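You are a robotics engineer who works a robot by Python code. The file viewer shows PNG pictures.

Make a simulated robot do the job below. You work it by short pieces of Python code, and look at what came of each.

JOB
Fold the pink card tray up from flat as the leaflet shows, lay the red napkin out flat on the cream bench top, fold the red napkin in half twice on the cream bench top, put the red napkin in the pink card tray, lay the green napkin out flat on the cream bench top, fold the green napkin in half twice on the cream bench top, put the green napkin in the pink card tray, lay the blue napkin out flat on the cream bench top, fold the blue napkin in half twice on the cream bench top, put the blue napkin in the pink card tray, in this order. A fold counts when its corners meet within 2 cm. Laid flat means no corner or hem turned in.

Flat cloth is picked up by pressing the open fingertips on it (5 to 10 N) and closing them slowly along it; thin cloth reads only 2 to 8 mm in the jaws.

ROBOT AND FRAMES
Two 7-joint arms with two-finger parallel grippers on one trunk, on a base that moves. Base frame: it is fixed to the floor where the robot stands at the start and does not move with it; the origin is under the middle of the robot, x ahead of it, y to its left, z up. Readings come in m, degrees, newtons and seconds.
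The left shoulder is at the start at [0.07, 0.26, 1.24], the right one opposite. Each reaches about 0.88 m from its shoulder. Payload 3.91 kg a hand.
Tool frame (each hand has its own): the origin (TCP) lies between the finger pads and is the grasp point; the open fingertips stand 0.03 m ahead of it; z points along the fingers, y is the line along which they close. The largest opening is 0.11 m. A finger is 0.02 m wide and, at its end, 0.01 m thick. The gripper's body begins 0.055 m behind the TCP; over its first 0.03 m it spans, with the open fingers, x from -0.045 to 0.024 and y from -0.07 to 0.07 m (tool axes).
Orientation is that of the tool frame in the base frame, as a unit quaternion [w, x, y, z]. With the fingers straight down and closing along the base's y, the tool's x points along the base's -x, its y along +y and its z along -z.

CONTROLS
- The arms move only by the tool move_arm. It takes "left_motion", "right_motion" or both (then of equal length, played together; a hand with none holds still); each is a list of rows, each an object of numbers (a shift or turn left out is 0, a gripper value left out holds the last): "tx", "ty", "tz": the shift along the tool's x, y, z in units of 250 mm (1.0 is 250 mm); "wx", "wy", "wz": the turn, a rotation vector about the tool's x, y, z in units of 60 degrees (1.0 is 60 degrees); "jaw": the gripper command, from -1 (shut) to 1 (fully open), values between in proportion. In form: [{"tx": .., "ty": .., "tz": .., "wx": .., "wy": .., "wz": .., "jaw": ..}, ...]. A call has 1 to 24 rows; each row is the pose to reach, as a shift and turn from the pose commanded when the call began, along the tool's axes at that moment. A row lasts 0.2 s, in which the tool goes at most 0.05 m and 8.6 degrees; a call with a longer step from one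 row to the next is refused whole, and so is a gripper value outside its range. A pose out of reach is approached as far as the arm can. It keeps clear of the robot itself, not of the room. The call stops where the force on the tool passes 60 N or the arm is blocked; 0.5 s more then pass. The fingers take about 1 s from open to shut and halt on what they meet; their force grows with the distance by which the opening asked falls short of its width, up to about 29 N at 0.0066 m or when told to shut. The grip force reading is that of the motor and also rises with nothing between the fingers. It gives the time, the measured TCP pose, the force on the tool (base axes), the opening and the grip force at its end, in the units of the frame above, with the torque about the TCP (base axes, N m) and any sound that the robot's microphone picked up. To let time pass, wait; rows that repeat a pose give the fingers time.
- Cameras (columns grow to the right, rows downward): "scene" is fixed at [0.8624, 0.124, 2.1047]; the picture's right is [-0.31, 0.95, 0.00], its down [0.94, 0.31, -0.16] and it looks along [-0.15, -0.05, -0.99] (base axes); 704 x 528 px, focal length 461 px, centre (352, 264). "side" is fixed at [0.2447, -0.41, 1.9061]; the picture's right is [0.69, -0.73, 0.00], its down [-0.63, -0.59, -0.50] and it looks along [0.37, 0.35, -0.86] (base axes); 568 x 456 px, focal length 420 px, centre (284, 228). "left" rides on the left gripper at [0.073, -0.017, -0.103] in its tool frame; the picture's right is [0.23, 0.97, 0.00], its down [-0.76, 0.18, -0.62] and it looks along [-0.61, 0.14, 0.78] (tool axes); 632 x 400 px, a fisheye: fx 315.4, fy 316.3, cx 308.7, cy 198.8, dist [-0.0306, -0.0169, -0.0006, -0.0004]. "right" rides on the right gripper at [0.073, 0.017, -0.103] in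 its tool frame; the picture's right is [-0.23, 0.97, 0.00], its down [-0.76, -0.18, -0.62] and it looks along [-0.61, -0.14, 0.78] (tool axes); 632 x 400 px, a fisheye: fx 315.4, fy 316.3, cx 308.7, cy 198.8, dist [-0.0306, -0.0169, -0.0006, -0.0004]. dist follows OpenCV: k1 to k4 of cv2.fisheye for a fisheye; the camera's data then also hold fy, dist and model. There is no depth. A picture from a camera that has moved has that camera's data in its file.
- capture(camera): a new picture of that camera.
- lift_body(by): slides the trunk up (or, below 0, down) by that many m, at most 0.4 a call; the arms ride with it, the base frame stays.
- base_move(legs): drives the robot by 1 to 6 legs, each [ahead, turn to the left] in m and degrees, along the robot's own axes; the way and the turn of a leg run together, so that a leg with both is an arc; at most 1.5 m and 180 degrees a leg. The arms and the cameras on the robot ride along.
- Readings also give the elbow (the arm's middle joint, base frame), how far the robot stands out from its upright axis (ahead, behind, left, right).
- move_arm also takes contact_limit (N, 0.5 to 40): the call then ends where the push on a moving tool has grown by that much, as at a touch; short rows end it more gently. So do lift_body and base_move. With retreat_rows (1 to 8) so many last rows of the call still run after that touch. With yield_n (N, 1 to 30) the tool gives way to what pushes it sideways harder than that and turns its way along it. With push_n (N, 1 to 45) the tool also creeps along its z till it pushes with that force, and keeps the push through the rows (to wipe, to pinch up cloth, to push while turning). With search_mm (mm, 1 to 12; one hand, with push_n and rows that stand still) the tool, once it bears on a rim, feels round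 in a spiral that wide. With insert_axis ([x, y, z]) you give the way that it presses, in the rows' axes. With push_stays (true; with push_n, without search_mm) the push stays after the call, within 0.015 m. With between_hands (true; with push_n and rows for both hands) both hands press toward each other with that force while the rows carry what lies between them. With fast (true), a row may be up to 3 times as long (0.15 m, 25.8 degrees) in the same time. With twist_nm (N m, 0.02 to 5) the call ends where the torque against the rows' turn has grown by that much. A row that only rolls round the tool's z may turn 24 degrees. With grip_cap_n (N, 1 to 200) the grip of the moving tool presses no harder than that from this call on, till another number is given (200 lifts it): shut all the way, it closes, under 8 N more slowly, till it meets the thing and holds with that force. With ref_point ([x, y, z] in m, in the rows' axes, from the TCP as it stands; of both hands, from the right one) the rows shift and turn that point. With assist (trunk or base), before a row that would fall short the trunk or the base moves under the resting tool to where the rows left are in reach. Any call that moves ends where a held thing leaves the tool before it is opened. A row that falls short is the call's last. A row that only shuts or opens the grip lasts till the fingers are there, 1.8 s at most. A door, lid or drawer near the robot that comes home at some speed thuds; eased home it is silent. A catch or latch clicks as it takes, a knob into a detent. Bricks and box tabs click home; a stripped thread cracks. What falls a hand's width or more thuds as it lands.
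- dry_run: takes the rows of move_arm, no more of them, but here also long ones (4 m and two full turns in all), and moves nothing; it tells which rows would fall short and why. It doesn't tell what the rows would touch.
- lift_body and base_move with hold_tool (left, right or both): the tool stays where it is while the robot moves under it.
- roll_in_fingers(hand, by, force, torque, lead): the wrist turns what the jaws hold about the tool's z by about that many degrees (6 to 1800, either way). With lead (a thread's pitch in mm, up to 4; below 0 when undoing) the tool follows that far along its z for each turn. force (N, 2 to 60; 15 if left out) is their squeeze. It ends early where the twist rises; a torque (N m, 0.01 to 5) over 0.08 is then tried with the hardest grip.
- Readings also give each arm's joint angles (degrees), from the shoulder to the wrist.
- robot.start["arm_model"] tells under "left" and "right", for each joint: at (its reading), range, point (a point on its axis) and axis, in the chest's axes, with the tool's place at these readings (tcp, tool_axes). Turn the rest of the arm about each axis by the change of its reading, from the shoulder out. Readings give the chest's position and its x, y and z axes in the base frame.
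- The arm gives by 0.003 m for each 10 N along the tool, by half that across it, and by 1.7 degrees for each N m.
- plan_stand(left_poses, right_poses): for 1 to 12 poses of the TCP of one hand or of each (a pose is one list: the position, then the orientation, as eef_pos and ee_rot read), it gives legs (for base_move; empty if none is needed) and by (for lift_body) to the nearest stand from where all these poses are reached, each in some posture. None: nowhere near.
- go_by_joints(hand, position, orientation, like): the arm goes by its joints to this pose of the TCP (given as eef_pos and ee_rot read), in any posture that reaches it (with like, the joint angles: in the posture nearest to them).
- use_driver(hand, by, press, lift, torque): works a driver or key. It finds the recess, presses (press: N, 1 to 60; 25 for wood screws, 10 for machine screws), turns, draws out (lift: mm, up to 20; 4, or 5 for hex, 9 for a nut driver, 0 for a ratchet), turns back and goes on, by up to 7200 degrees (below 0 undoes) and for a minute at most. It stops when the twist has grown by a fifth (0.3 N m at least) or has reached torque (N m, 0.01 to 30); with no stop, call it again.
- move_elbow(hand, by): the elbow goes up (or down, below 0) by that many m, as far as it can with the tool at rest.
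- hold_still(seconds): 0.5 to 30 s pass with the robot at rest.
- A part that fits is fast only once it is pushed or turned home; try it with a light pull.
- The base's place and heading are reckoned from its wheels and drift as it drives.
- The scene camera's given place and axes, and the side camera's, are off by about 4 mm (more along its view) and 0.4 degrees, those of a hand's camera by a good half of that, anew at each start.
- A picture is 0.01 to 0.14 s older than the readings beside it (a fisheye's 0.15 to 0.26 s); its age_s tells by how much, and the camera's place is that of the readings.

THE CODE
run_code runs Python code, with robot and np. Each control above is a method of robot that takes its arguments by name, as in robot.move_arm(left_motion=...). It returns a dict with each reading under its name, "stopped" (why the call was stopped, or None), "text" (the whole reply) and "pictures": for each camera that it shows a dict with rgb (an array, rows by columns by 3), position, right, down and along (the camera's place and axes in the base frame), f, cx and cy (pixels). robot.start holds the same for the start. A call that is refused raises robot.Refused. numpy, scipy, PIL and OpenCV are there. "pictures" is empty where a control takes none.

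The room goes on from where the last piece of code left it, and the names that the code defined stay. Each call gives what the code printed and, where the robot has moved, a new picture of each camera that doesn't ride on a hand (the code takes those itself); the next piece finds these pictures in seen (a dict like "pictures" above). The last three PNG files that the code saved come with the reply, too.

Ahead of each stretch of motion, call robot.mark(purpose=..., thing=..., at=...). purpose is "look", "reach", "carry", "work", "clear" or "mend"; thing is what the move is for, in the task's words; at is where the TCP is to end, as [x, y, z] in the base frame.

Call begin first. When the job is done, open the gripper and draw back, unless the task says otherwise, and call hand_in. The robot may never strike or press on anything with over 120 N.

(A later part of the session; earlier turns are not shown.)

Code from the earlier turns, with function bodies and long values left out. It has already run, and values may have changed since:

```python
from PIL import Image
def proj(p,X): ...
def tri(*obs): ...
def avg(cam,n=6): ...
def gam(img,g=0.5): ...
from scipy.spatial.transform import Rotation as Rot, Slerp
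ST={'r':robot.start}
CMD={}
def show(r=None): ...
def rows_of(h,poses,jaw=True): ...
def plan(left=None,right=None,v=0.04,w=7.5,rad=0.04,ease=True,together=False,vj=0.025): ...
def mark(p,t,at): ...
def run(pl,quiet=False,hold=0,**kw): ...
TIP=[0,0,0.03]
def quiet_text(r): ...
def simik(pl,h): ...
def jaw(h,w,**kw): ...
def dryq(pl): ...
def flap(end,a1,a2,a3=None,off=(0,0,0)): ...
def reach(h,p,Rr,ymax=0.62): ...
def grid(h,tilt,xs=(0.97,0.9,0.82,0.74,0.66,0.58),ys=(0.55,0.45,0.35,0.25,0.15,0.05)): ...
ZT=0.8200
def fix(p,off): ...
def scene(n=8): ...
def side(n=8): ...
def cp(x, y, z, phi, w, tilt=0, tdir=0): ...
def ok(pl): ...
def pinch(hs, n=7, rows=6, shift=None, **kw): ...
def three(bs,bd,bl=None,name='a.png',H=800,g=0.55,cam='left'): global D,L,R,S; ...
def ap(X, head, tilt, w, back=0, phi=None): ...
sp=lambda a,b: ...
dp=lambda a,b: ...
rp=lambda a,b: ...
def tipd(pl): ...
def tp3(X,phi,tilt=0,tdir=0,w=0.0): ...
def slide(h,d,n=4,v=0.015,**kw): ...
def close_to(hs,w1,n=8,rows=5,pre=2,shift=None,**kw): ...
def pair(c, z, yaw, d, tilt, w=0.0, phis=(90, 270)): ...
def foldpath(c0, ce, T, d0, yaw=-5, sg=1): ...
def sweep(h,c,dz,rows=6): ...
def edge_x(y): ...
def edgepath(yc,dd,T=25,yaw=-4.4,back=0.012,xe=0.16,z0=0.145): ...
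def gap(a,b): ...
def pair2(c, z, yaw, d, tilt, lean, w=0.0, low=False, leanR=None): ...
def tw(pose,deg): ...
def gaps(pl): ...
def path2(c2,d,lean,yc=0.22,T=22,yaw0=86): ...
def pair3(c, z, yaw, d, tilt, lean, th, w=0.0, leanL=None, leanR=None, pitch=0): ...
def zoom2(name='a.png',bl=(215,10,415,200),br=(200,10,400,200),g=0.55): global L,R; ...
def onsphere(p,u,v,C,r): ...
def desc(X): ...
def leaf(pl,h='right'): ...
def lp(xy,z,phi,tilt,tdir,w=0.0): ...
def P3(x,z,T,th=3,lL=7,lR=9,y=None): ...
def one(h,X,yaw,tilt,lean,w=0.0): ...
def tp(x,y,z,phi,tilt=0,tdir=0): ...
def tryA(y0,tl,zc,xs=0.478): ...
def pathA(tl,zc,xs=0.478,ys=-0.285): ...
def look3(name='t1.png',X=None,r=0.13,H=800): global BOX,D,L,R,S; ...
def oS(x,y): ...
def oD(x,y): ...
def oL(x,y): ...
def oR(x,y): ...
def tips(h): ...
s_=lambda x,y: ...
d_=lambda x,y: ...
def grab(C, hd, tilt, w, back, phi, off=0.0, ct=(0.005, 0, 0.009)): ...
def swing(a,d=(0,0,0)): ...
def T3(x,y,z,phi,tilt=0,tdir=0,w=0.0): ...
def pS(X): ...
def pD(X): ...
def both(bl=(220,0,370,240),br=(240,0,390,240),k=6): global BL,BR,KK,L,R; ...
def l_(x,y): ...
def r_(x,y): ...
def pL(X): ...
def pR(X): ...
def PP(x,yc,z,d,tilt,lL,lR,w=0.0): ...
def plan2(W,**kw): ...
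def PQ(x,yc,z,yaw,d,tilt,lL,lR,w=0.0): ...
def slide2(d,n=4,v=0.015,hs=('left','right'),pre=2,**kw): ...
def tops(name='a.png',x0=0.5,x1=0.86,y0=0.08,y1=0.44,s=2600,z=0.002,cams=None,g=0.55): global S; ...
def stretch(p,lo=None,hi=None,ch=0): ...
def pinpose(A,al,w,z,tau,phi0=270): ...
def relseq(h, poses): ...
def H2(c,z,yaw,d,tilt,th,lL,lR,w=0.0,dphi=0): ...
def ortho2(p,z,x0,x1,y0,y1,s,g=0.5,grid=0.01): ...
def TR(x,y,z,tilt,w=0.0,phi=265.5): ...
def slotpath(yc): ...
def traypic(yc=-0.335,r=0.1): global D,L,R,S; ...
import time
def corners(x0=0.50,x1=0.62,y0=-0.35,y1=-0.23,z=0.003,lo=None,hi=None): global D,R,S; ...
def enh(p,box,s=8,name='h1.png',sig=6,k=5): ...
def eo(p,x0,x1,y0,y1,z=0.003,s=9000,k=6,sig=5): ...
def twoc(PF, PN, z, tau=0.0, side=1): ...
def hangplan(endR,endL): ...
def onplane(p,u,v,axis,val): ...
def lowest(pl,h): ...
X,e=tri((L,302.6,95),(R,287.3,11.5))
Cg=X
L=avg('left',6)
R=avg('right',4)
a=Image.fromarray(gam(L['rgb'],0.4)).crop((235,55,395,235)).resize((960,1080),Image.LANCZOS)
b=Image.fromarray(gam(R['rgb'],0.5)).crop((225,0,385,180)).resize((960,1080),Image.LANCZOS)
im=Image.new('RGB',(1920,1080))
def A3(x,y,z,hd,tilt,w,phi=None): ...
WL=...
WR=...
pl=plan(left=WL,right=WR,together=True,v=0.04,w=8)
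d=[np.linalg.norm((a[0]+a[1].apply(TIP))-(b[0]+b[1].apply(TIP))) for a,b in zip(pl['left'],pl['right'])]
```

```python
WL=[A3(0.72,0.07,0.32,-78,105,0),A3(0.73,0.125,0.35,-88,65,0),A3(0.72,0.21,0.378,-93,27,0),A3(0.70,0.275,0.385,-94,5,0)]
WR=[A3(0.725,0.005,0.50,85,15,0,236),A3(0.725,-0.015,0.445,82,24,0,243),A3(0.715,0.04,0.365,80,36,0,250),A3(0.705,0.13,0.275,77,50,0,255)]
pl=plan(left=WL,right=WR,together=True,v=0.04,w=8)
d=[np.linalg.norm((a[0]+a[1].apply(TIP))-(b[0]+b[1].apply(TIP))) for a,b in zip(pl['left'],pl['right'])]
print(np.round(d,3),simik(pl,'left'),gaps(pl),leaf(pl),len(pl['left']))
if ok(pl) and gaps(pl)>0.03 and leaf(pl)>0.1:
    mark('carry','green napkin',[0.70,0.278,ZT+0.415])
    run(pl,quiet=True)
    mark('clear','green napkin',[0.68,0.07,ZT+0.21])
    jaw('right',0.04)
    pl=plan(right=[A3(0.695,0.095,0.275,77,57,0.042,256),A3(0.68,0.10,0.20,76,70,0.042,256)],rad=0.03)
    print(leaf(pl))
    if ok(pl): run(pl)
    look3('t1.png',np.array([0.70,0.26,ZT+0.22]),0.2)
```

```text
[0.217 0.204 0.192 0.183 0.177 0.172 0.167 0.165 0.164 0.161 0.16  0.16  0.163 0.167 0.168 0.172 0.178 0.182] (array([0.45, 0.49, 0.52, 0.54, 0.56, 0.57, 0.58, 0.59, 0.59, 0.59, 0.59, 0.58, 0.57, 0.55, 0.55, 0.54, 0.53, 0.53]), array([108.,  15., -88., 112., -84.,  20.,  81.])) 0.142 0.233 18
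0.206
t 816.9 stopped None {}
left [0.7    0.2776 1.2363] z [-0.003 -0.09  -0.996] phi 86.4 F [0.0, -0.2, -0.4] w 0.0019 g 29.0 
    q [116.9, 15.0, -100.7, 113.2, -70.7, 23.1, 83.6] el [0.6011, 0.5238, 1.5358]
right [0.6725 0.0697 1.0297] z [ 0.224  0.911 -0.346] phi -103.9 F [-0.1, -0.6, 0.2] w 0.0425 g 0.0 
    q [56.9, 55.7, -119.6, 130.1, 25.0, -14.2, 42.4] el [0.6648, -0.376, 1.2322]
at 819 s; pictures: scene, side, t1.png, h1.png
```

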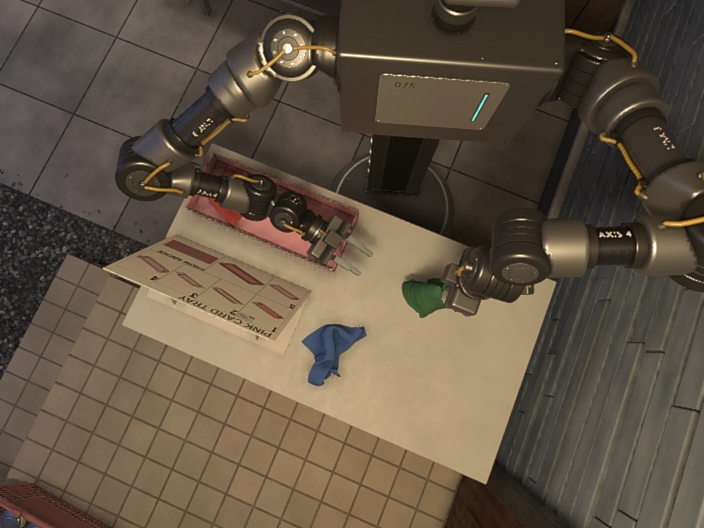

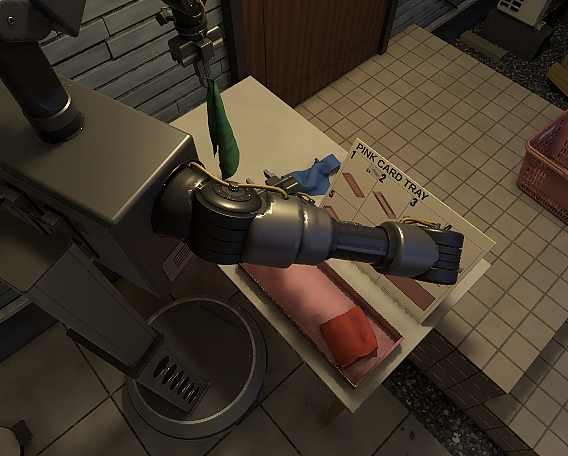

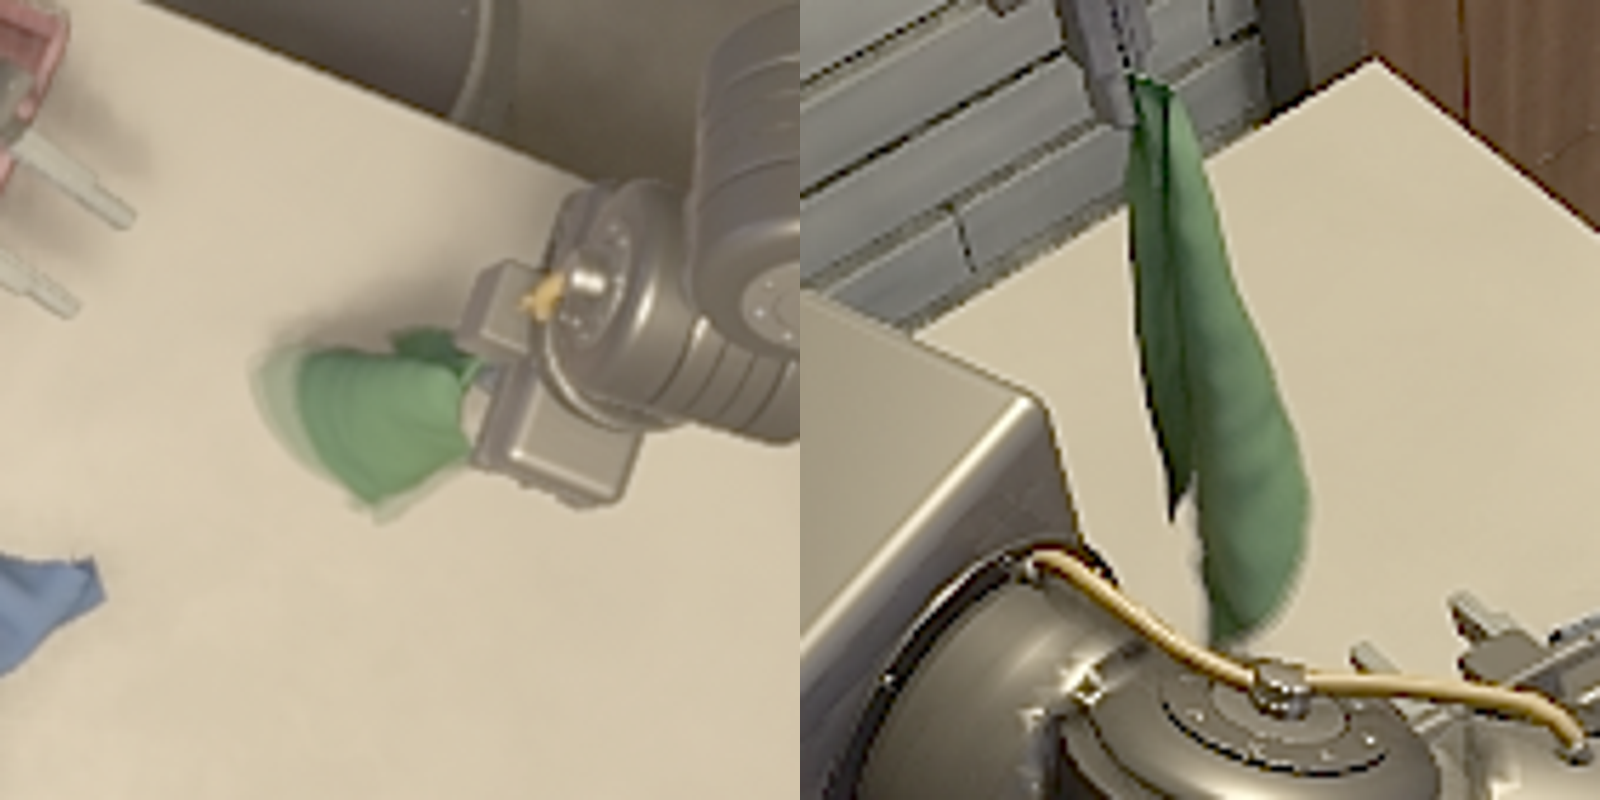

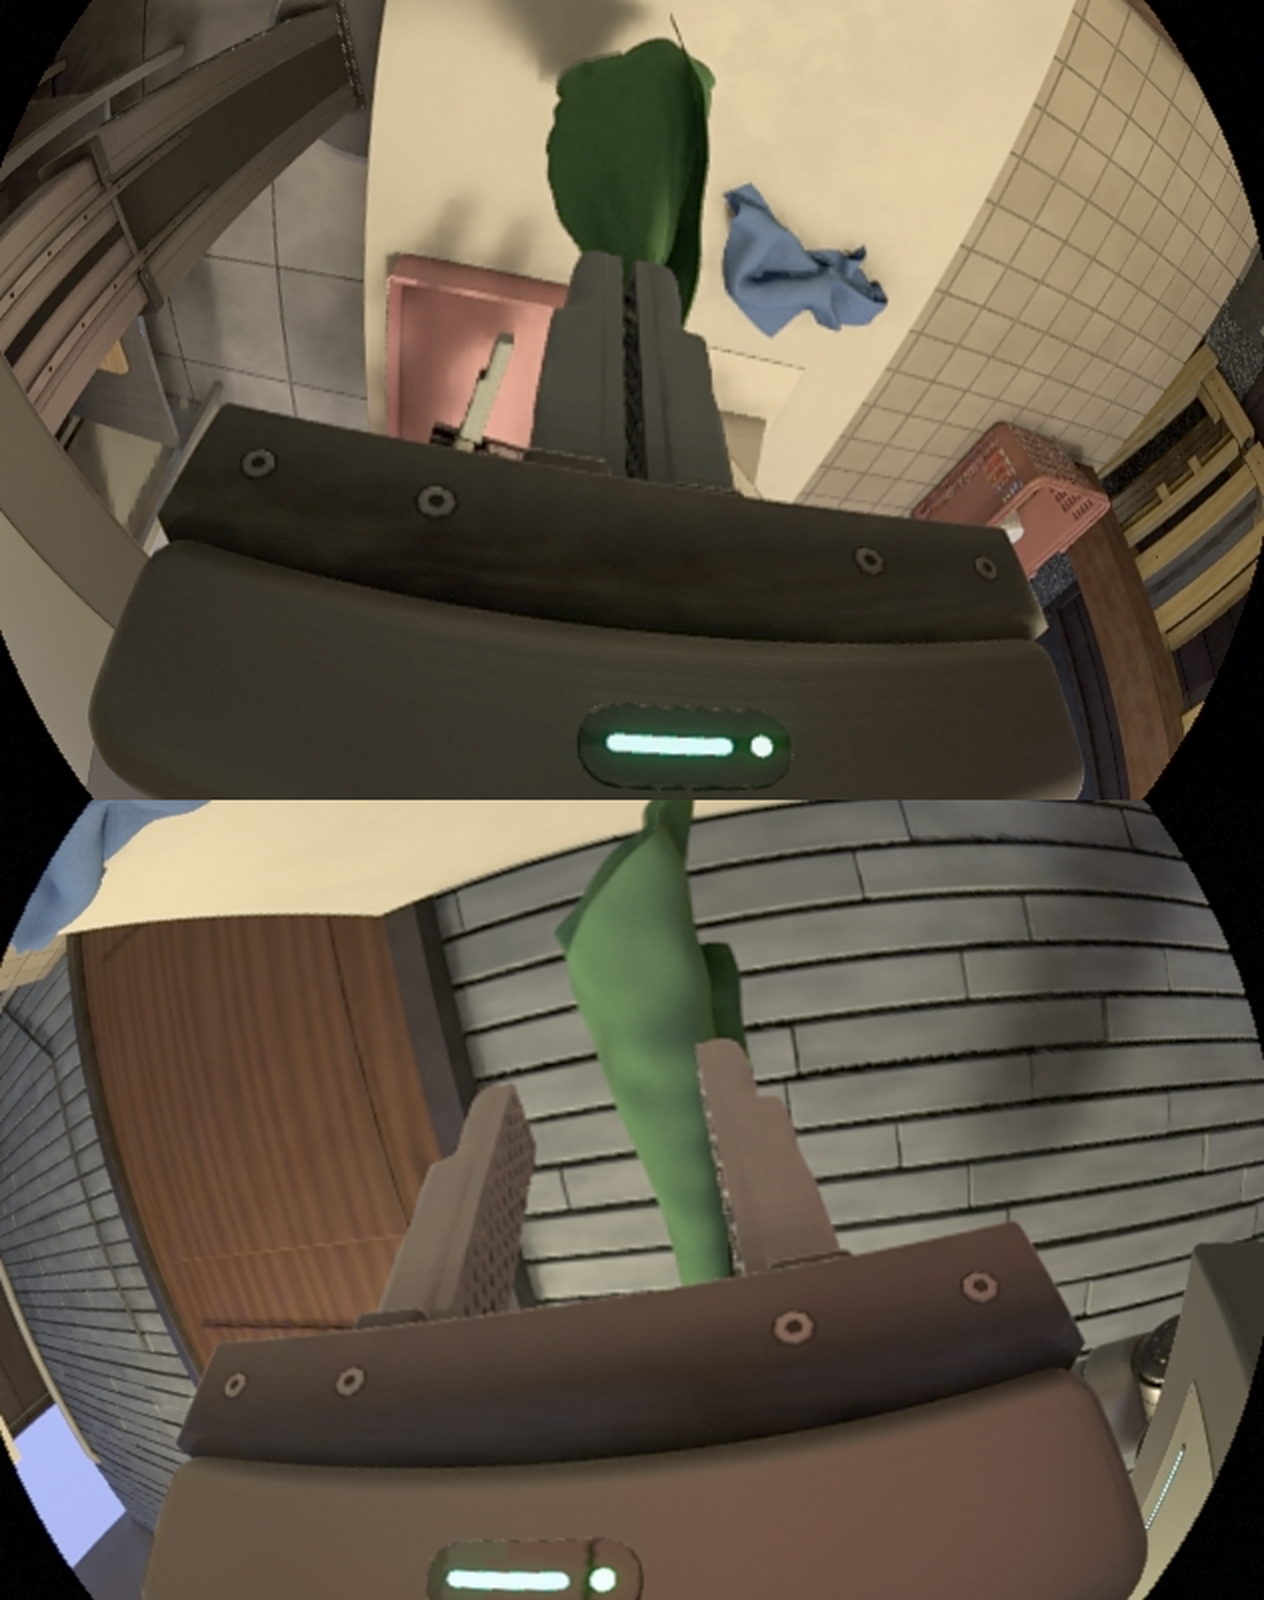

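```python
both((255,0,385,180),(255,0,395,250),6)
S=scene(10);D=side(10)
a=ortho2(S,0.2,0.62,0.80,0.17,0.35,5000,0.5,0.01)
b=Image.fromarray(gam(D['rgb'],0.45)).crop((190,60,260,190)).resize((560,1040),Image.BICUBIC)
im=Image.new('RGB',(a.width+b.width,max(a.height,b.height)));im.paste(a,(0,0));im.paste(b,(a.width,0));im.save('a.png');print(a.size)
```

```text
(899, 900)
at 821 s; pictures: h1.png, a.png
```

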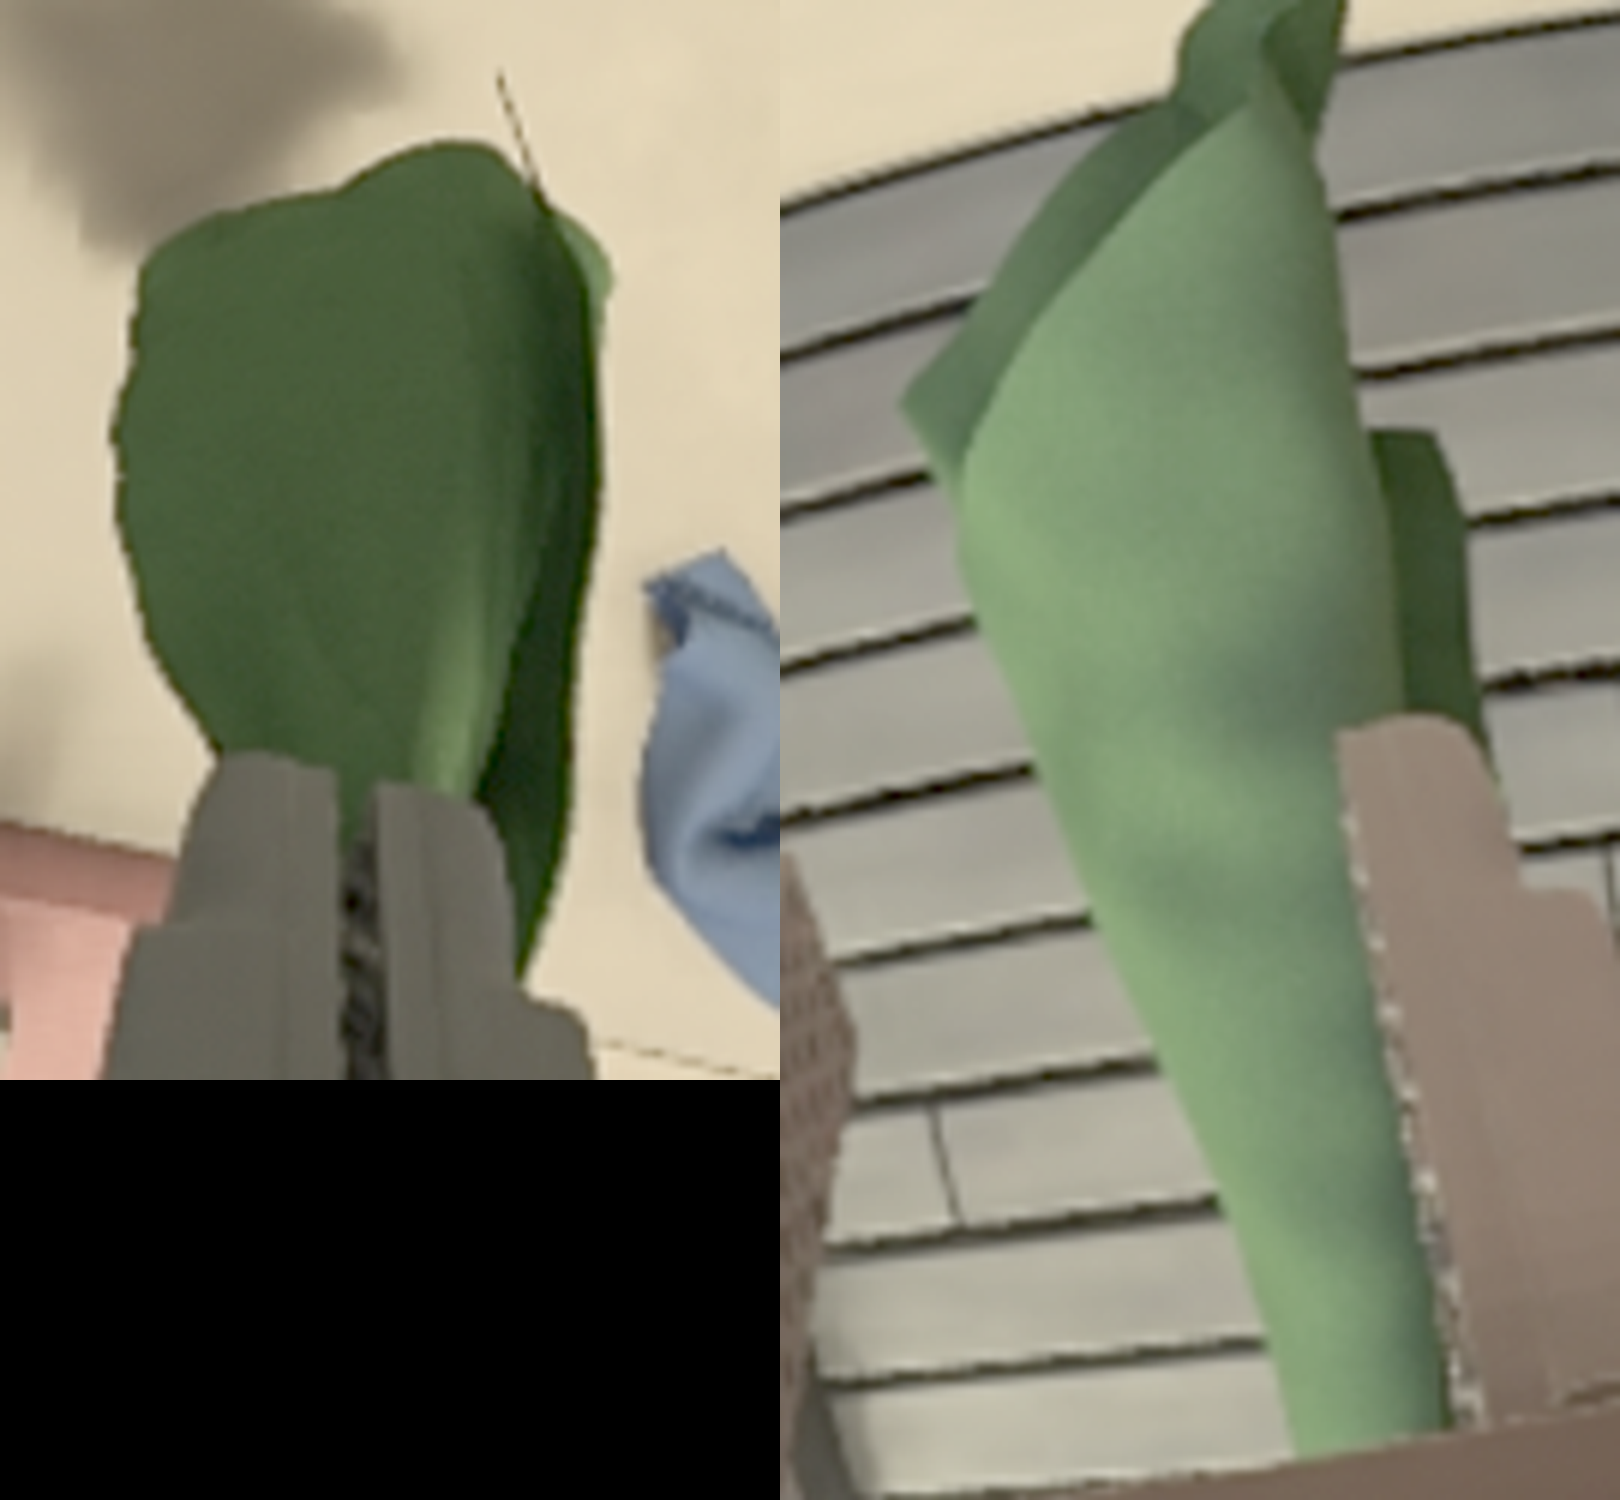

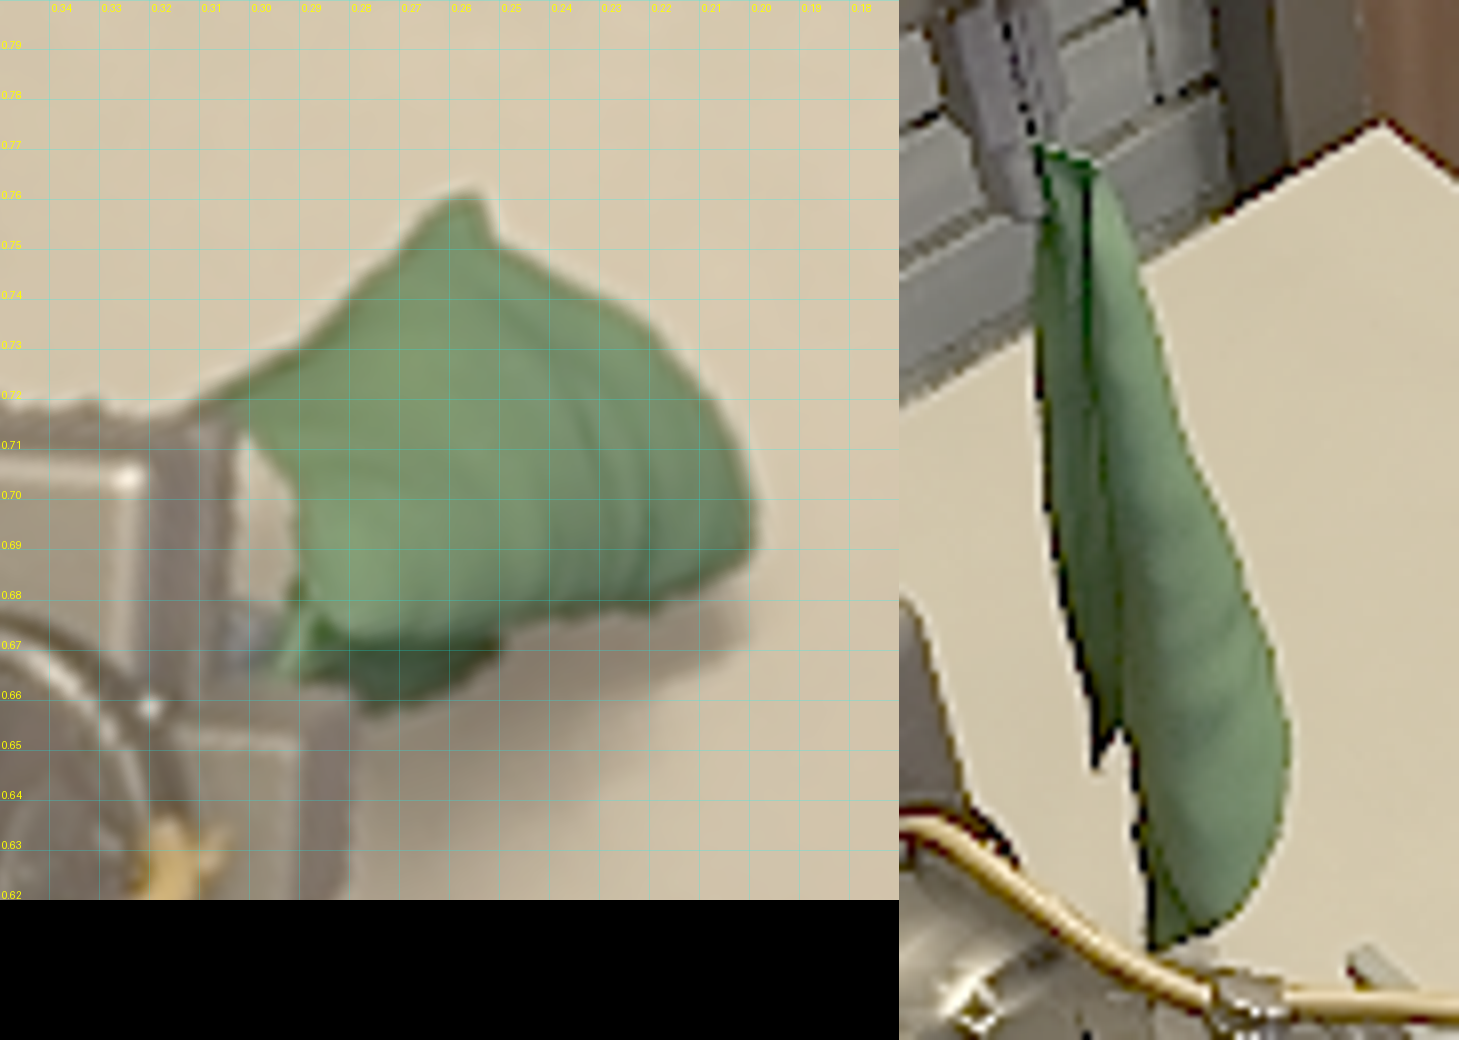

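```python
p,Rr,w=CMD['left']
sp=np.array([.4,.8]+[1]*9+[.8,.5,.25]);ang=np.cumsum(sp)/sp.sum()*203
seq=[(p,Rr*Rot.from_euler('z',a,degrees=True),w) for a in ang]
print(np.diff(ang).max())
mark('carry','green napkin',[float(x) for x in p])
r=robot.move_arm(left_motion=rows_of('left',seq,jaw=False));ST['r']=r;CMD['left']=list(seq[-1]);print(quiet_text(r));show()
time.sleep(2)
both((240,0,400,180),(235,0,395,250),6)
S=scene(10);D=side(10)
a=ortho2(S,0.18,0.62,0.80,0.17,0.35,5000,0.5,0.01)
b=Image.fromarray(gam(D['rgb'],0.45)).crop((190,60,260,190)).resize((560,1040),Image.BICUBIC)
im=Image.new('RGB',(a.width+b.width,max(a.height,b.height)));im.paste(a,(0,0));im.paste(b,(a.width,0));im.save('a.png');print(a.size)
```

```text
17.27659574468086
[]
t 823.8 stopped None {}
left [0.7008 0.2776 1.236 ] z [-0.007 -0.088 -0.996] phi -116.8 F [0.2, 0.3, 0.2] w 0.0019 g 28.9 
    q [126.5, 12.0, -115.3, 114.4, -54.3, 26.2, -116.5] el [0.5793, 0.4989, 1.5854]
right [0.6727 0.0699 1.0296] z [ 0.224  0.911 -0.346] phi -103.9 F [-0.3, -0.4, -0.3] w 0.0425 g 0.0 
    q [56.8, 55.6, -119.7, 130.0, 25.1, -14.1, 42.4] el [0.6681, -0.3727, 1.2301]
(899, 900)
at 827 s; pictures: scene, side, h1.png, a.png
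```

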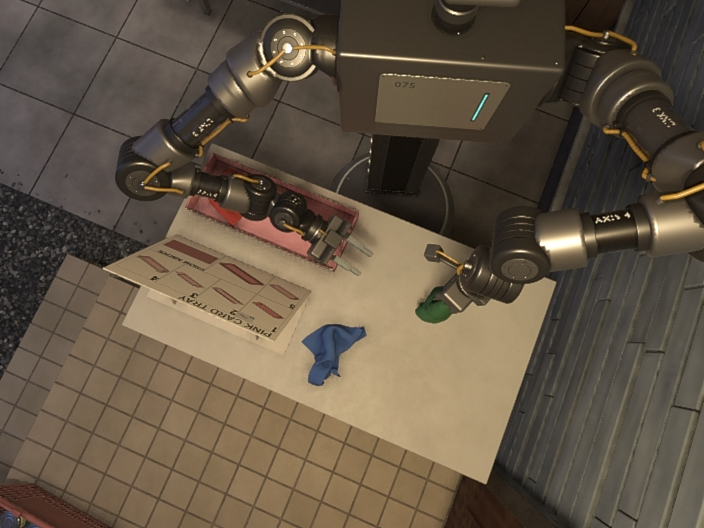

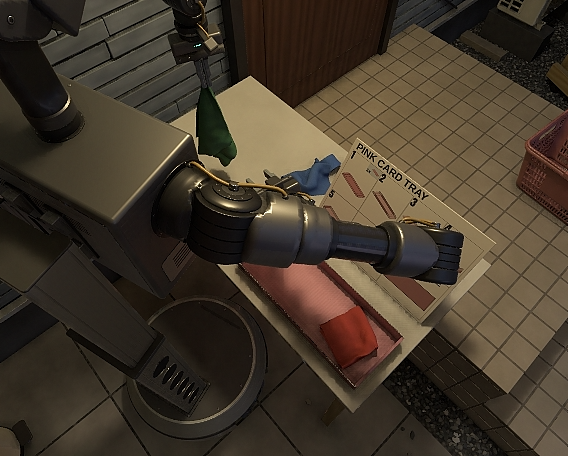

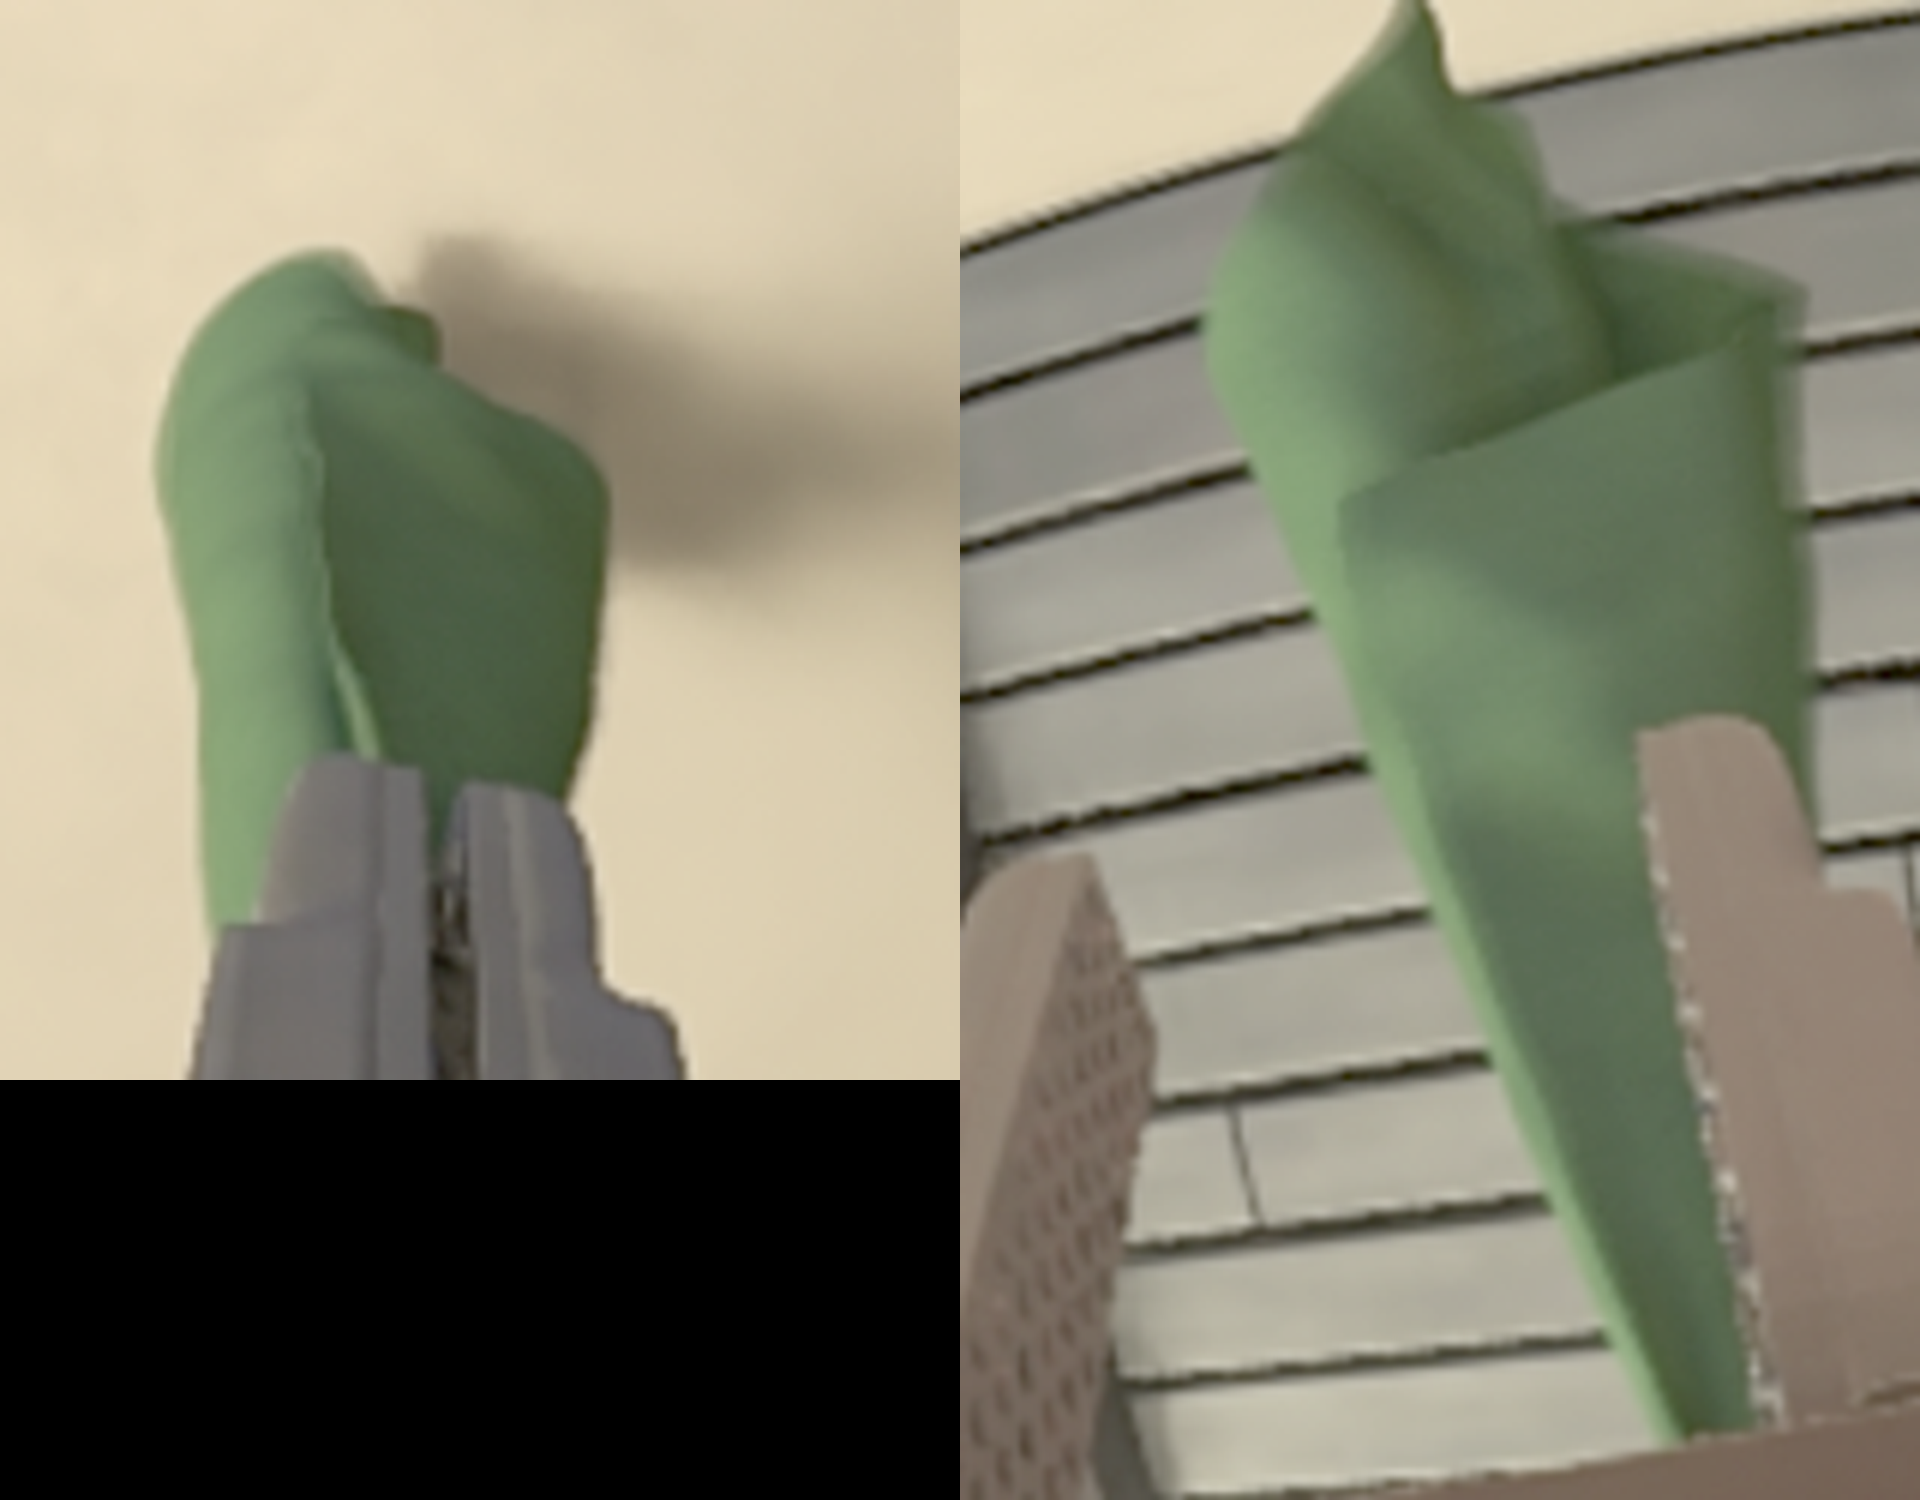

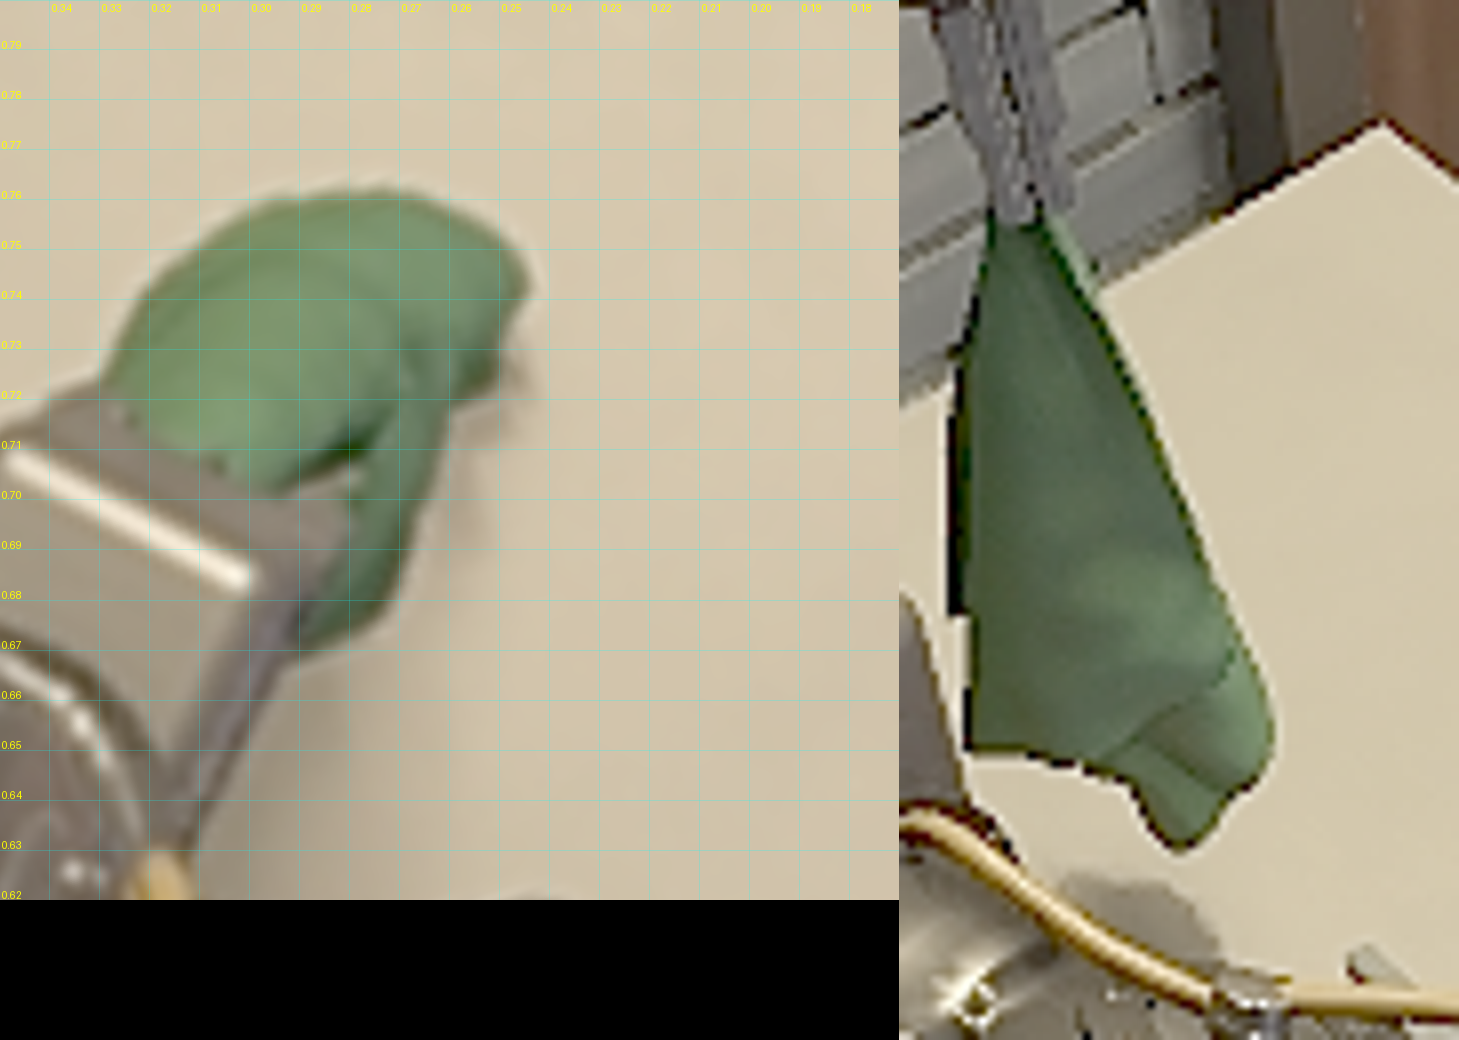

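```python
def roll(h,deg,sp):
    p,Rr,w=CMD[h];sp=np.array(sp);ang=np.cumsum(sp)/sp.sum()*(-deg)
    seq=[(p,Rr*Rot.from_euler('z',a,degrees=True),w) for a in ang]
    r=robot.move_arm(**{h+'_motion':rows_of(h,seq,jaw=False)});ST['r']=r;CMD[h]=list(seq[-1]);print(quiet_text(r));show()
def hanglook(z=0.18,bl=(240,0,400,180),br=(235,0,395,250)):
    global S,D
    both(bl,br,6)
    S=scene(8);D=side(8);t=tips('left')
    a=ortho2(S,z,t[0]-0.09,t[0]+0.09,t[1]-0.11,t[1]+0.07,5000,0.5,0.01)
    u_,v_=proj(D,t);b=Image.fromarray(gam(D['rgb'],0.45)).crop((int(u_)-25,int(v_)-20,int(u_)+45,int(v_)+110)).resize((560,1040),Image.BICUBIC)
    im=Image.new('RGB',(a.width+b.width,max(a.height,b.height)));im.paste(a,(0,0));im.paste(b,(a.width,0));im.save('a.png');print(a.size,'side box',int(u_)-25,int(v_)-20)
mark('carry','green napkin',[float(x) for x in CMD['left'][0]])
roll('left',62,[.4,.8,1,1,1,.8,.5,.25])
time.sleep(2);hanglook()
```

```text
[]
t 829.5 stopped None {}
left [0.7008 0.2778 1.2363] z [-0.006 -0.085 -0.996] phi -54.7 F [-0.1, -1.3, 0.1] w 0.0019 g 29.0 
    q [123.9, 13.0, -111.2, 114.0, -59.3, 25.4, -55.6] el [0.5828, 0.506, 1.5688]
right [0.6727 0.0698 1.0296] z [ 0.224  0.911 -0.346] phi -103.9 F [-0.1, -0.4, 0.2] w 0.0425 g 0.0 
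    q [56.8, 55.6, -119.7, 130.0, 25.0, -14.1, 42.4] el [0.6681, -0.3727, 1.2301]
(900, 899) side box 182 64
at 831 s; pictures: scene, side, h1.png, a.png
```

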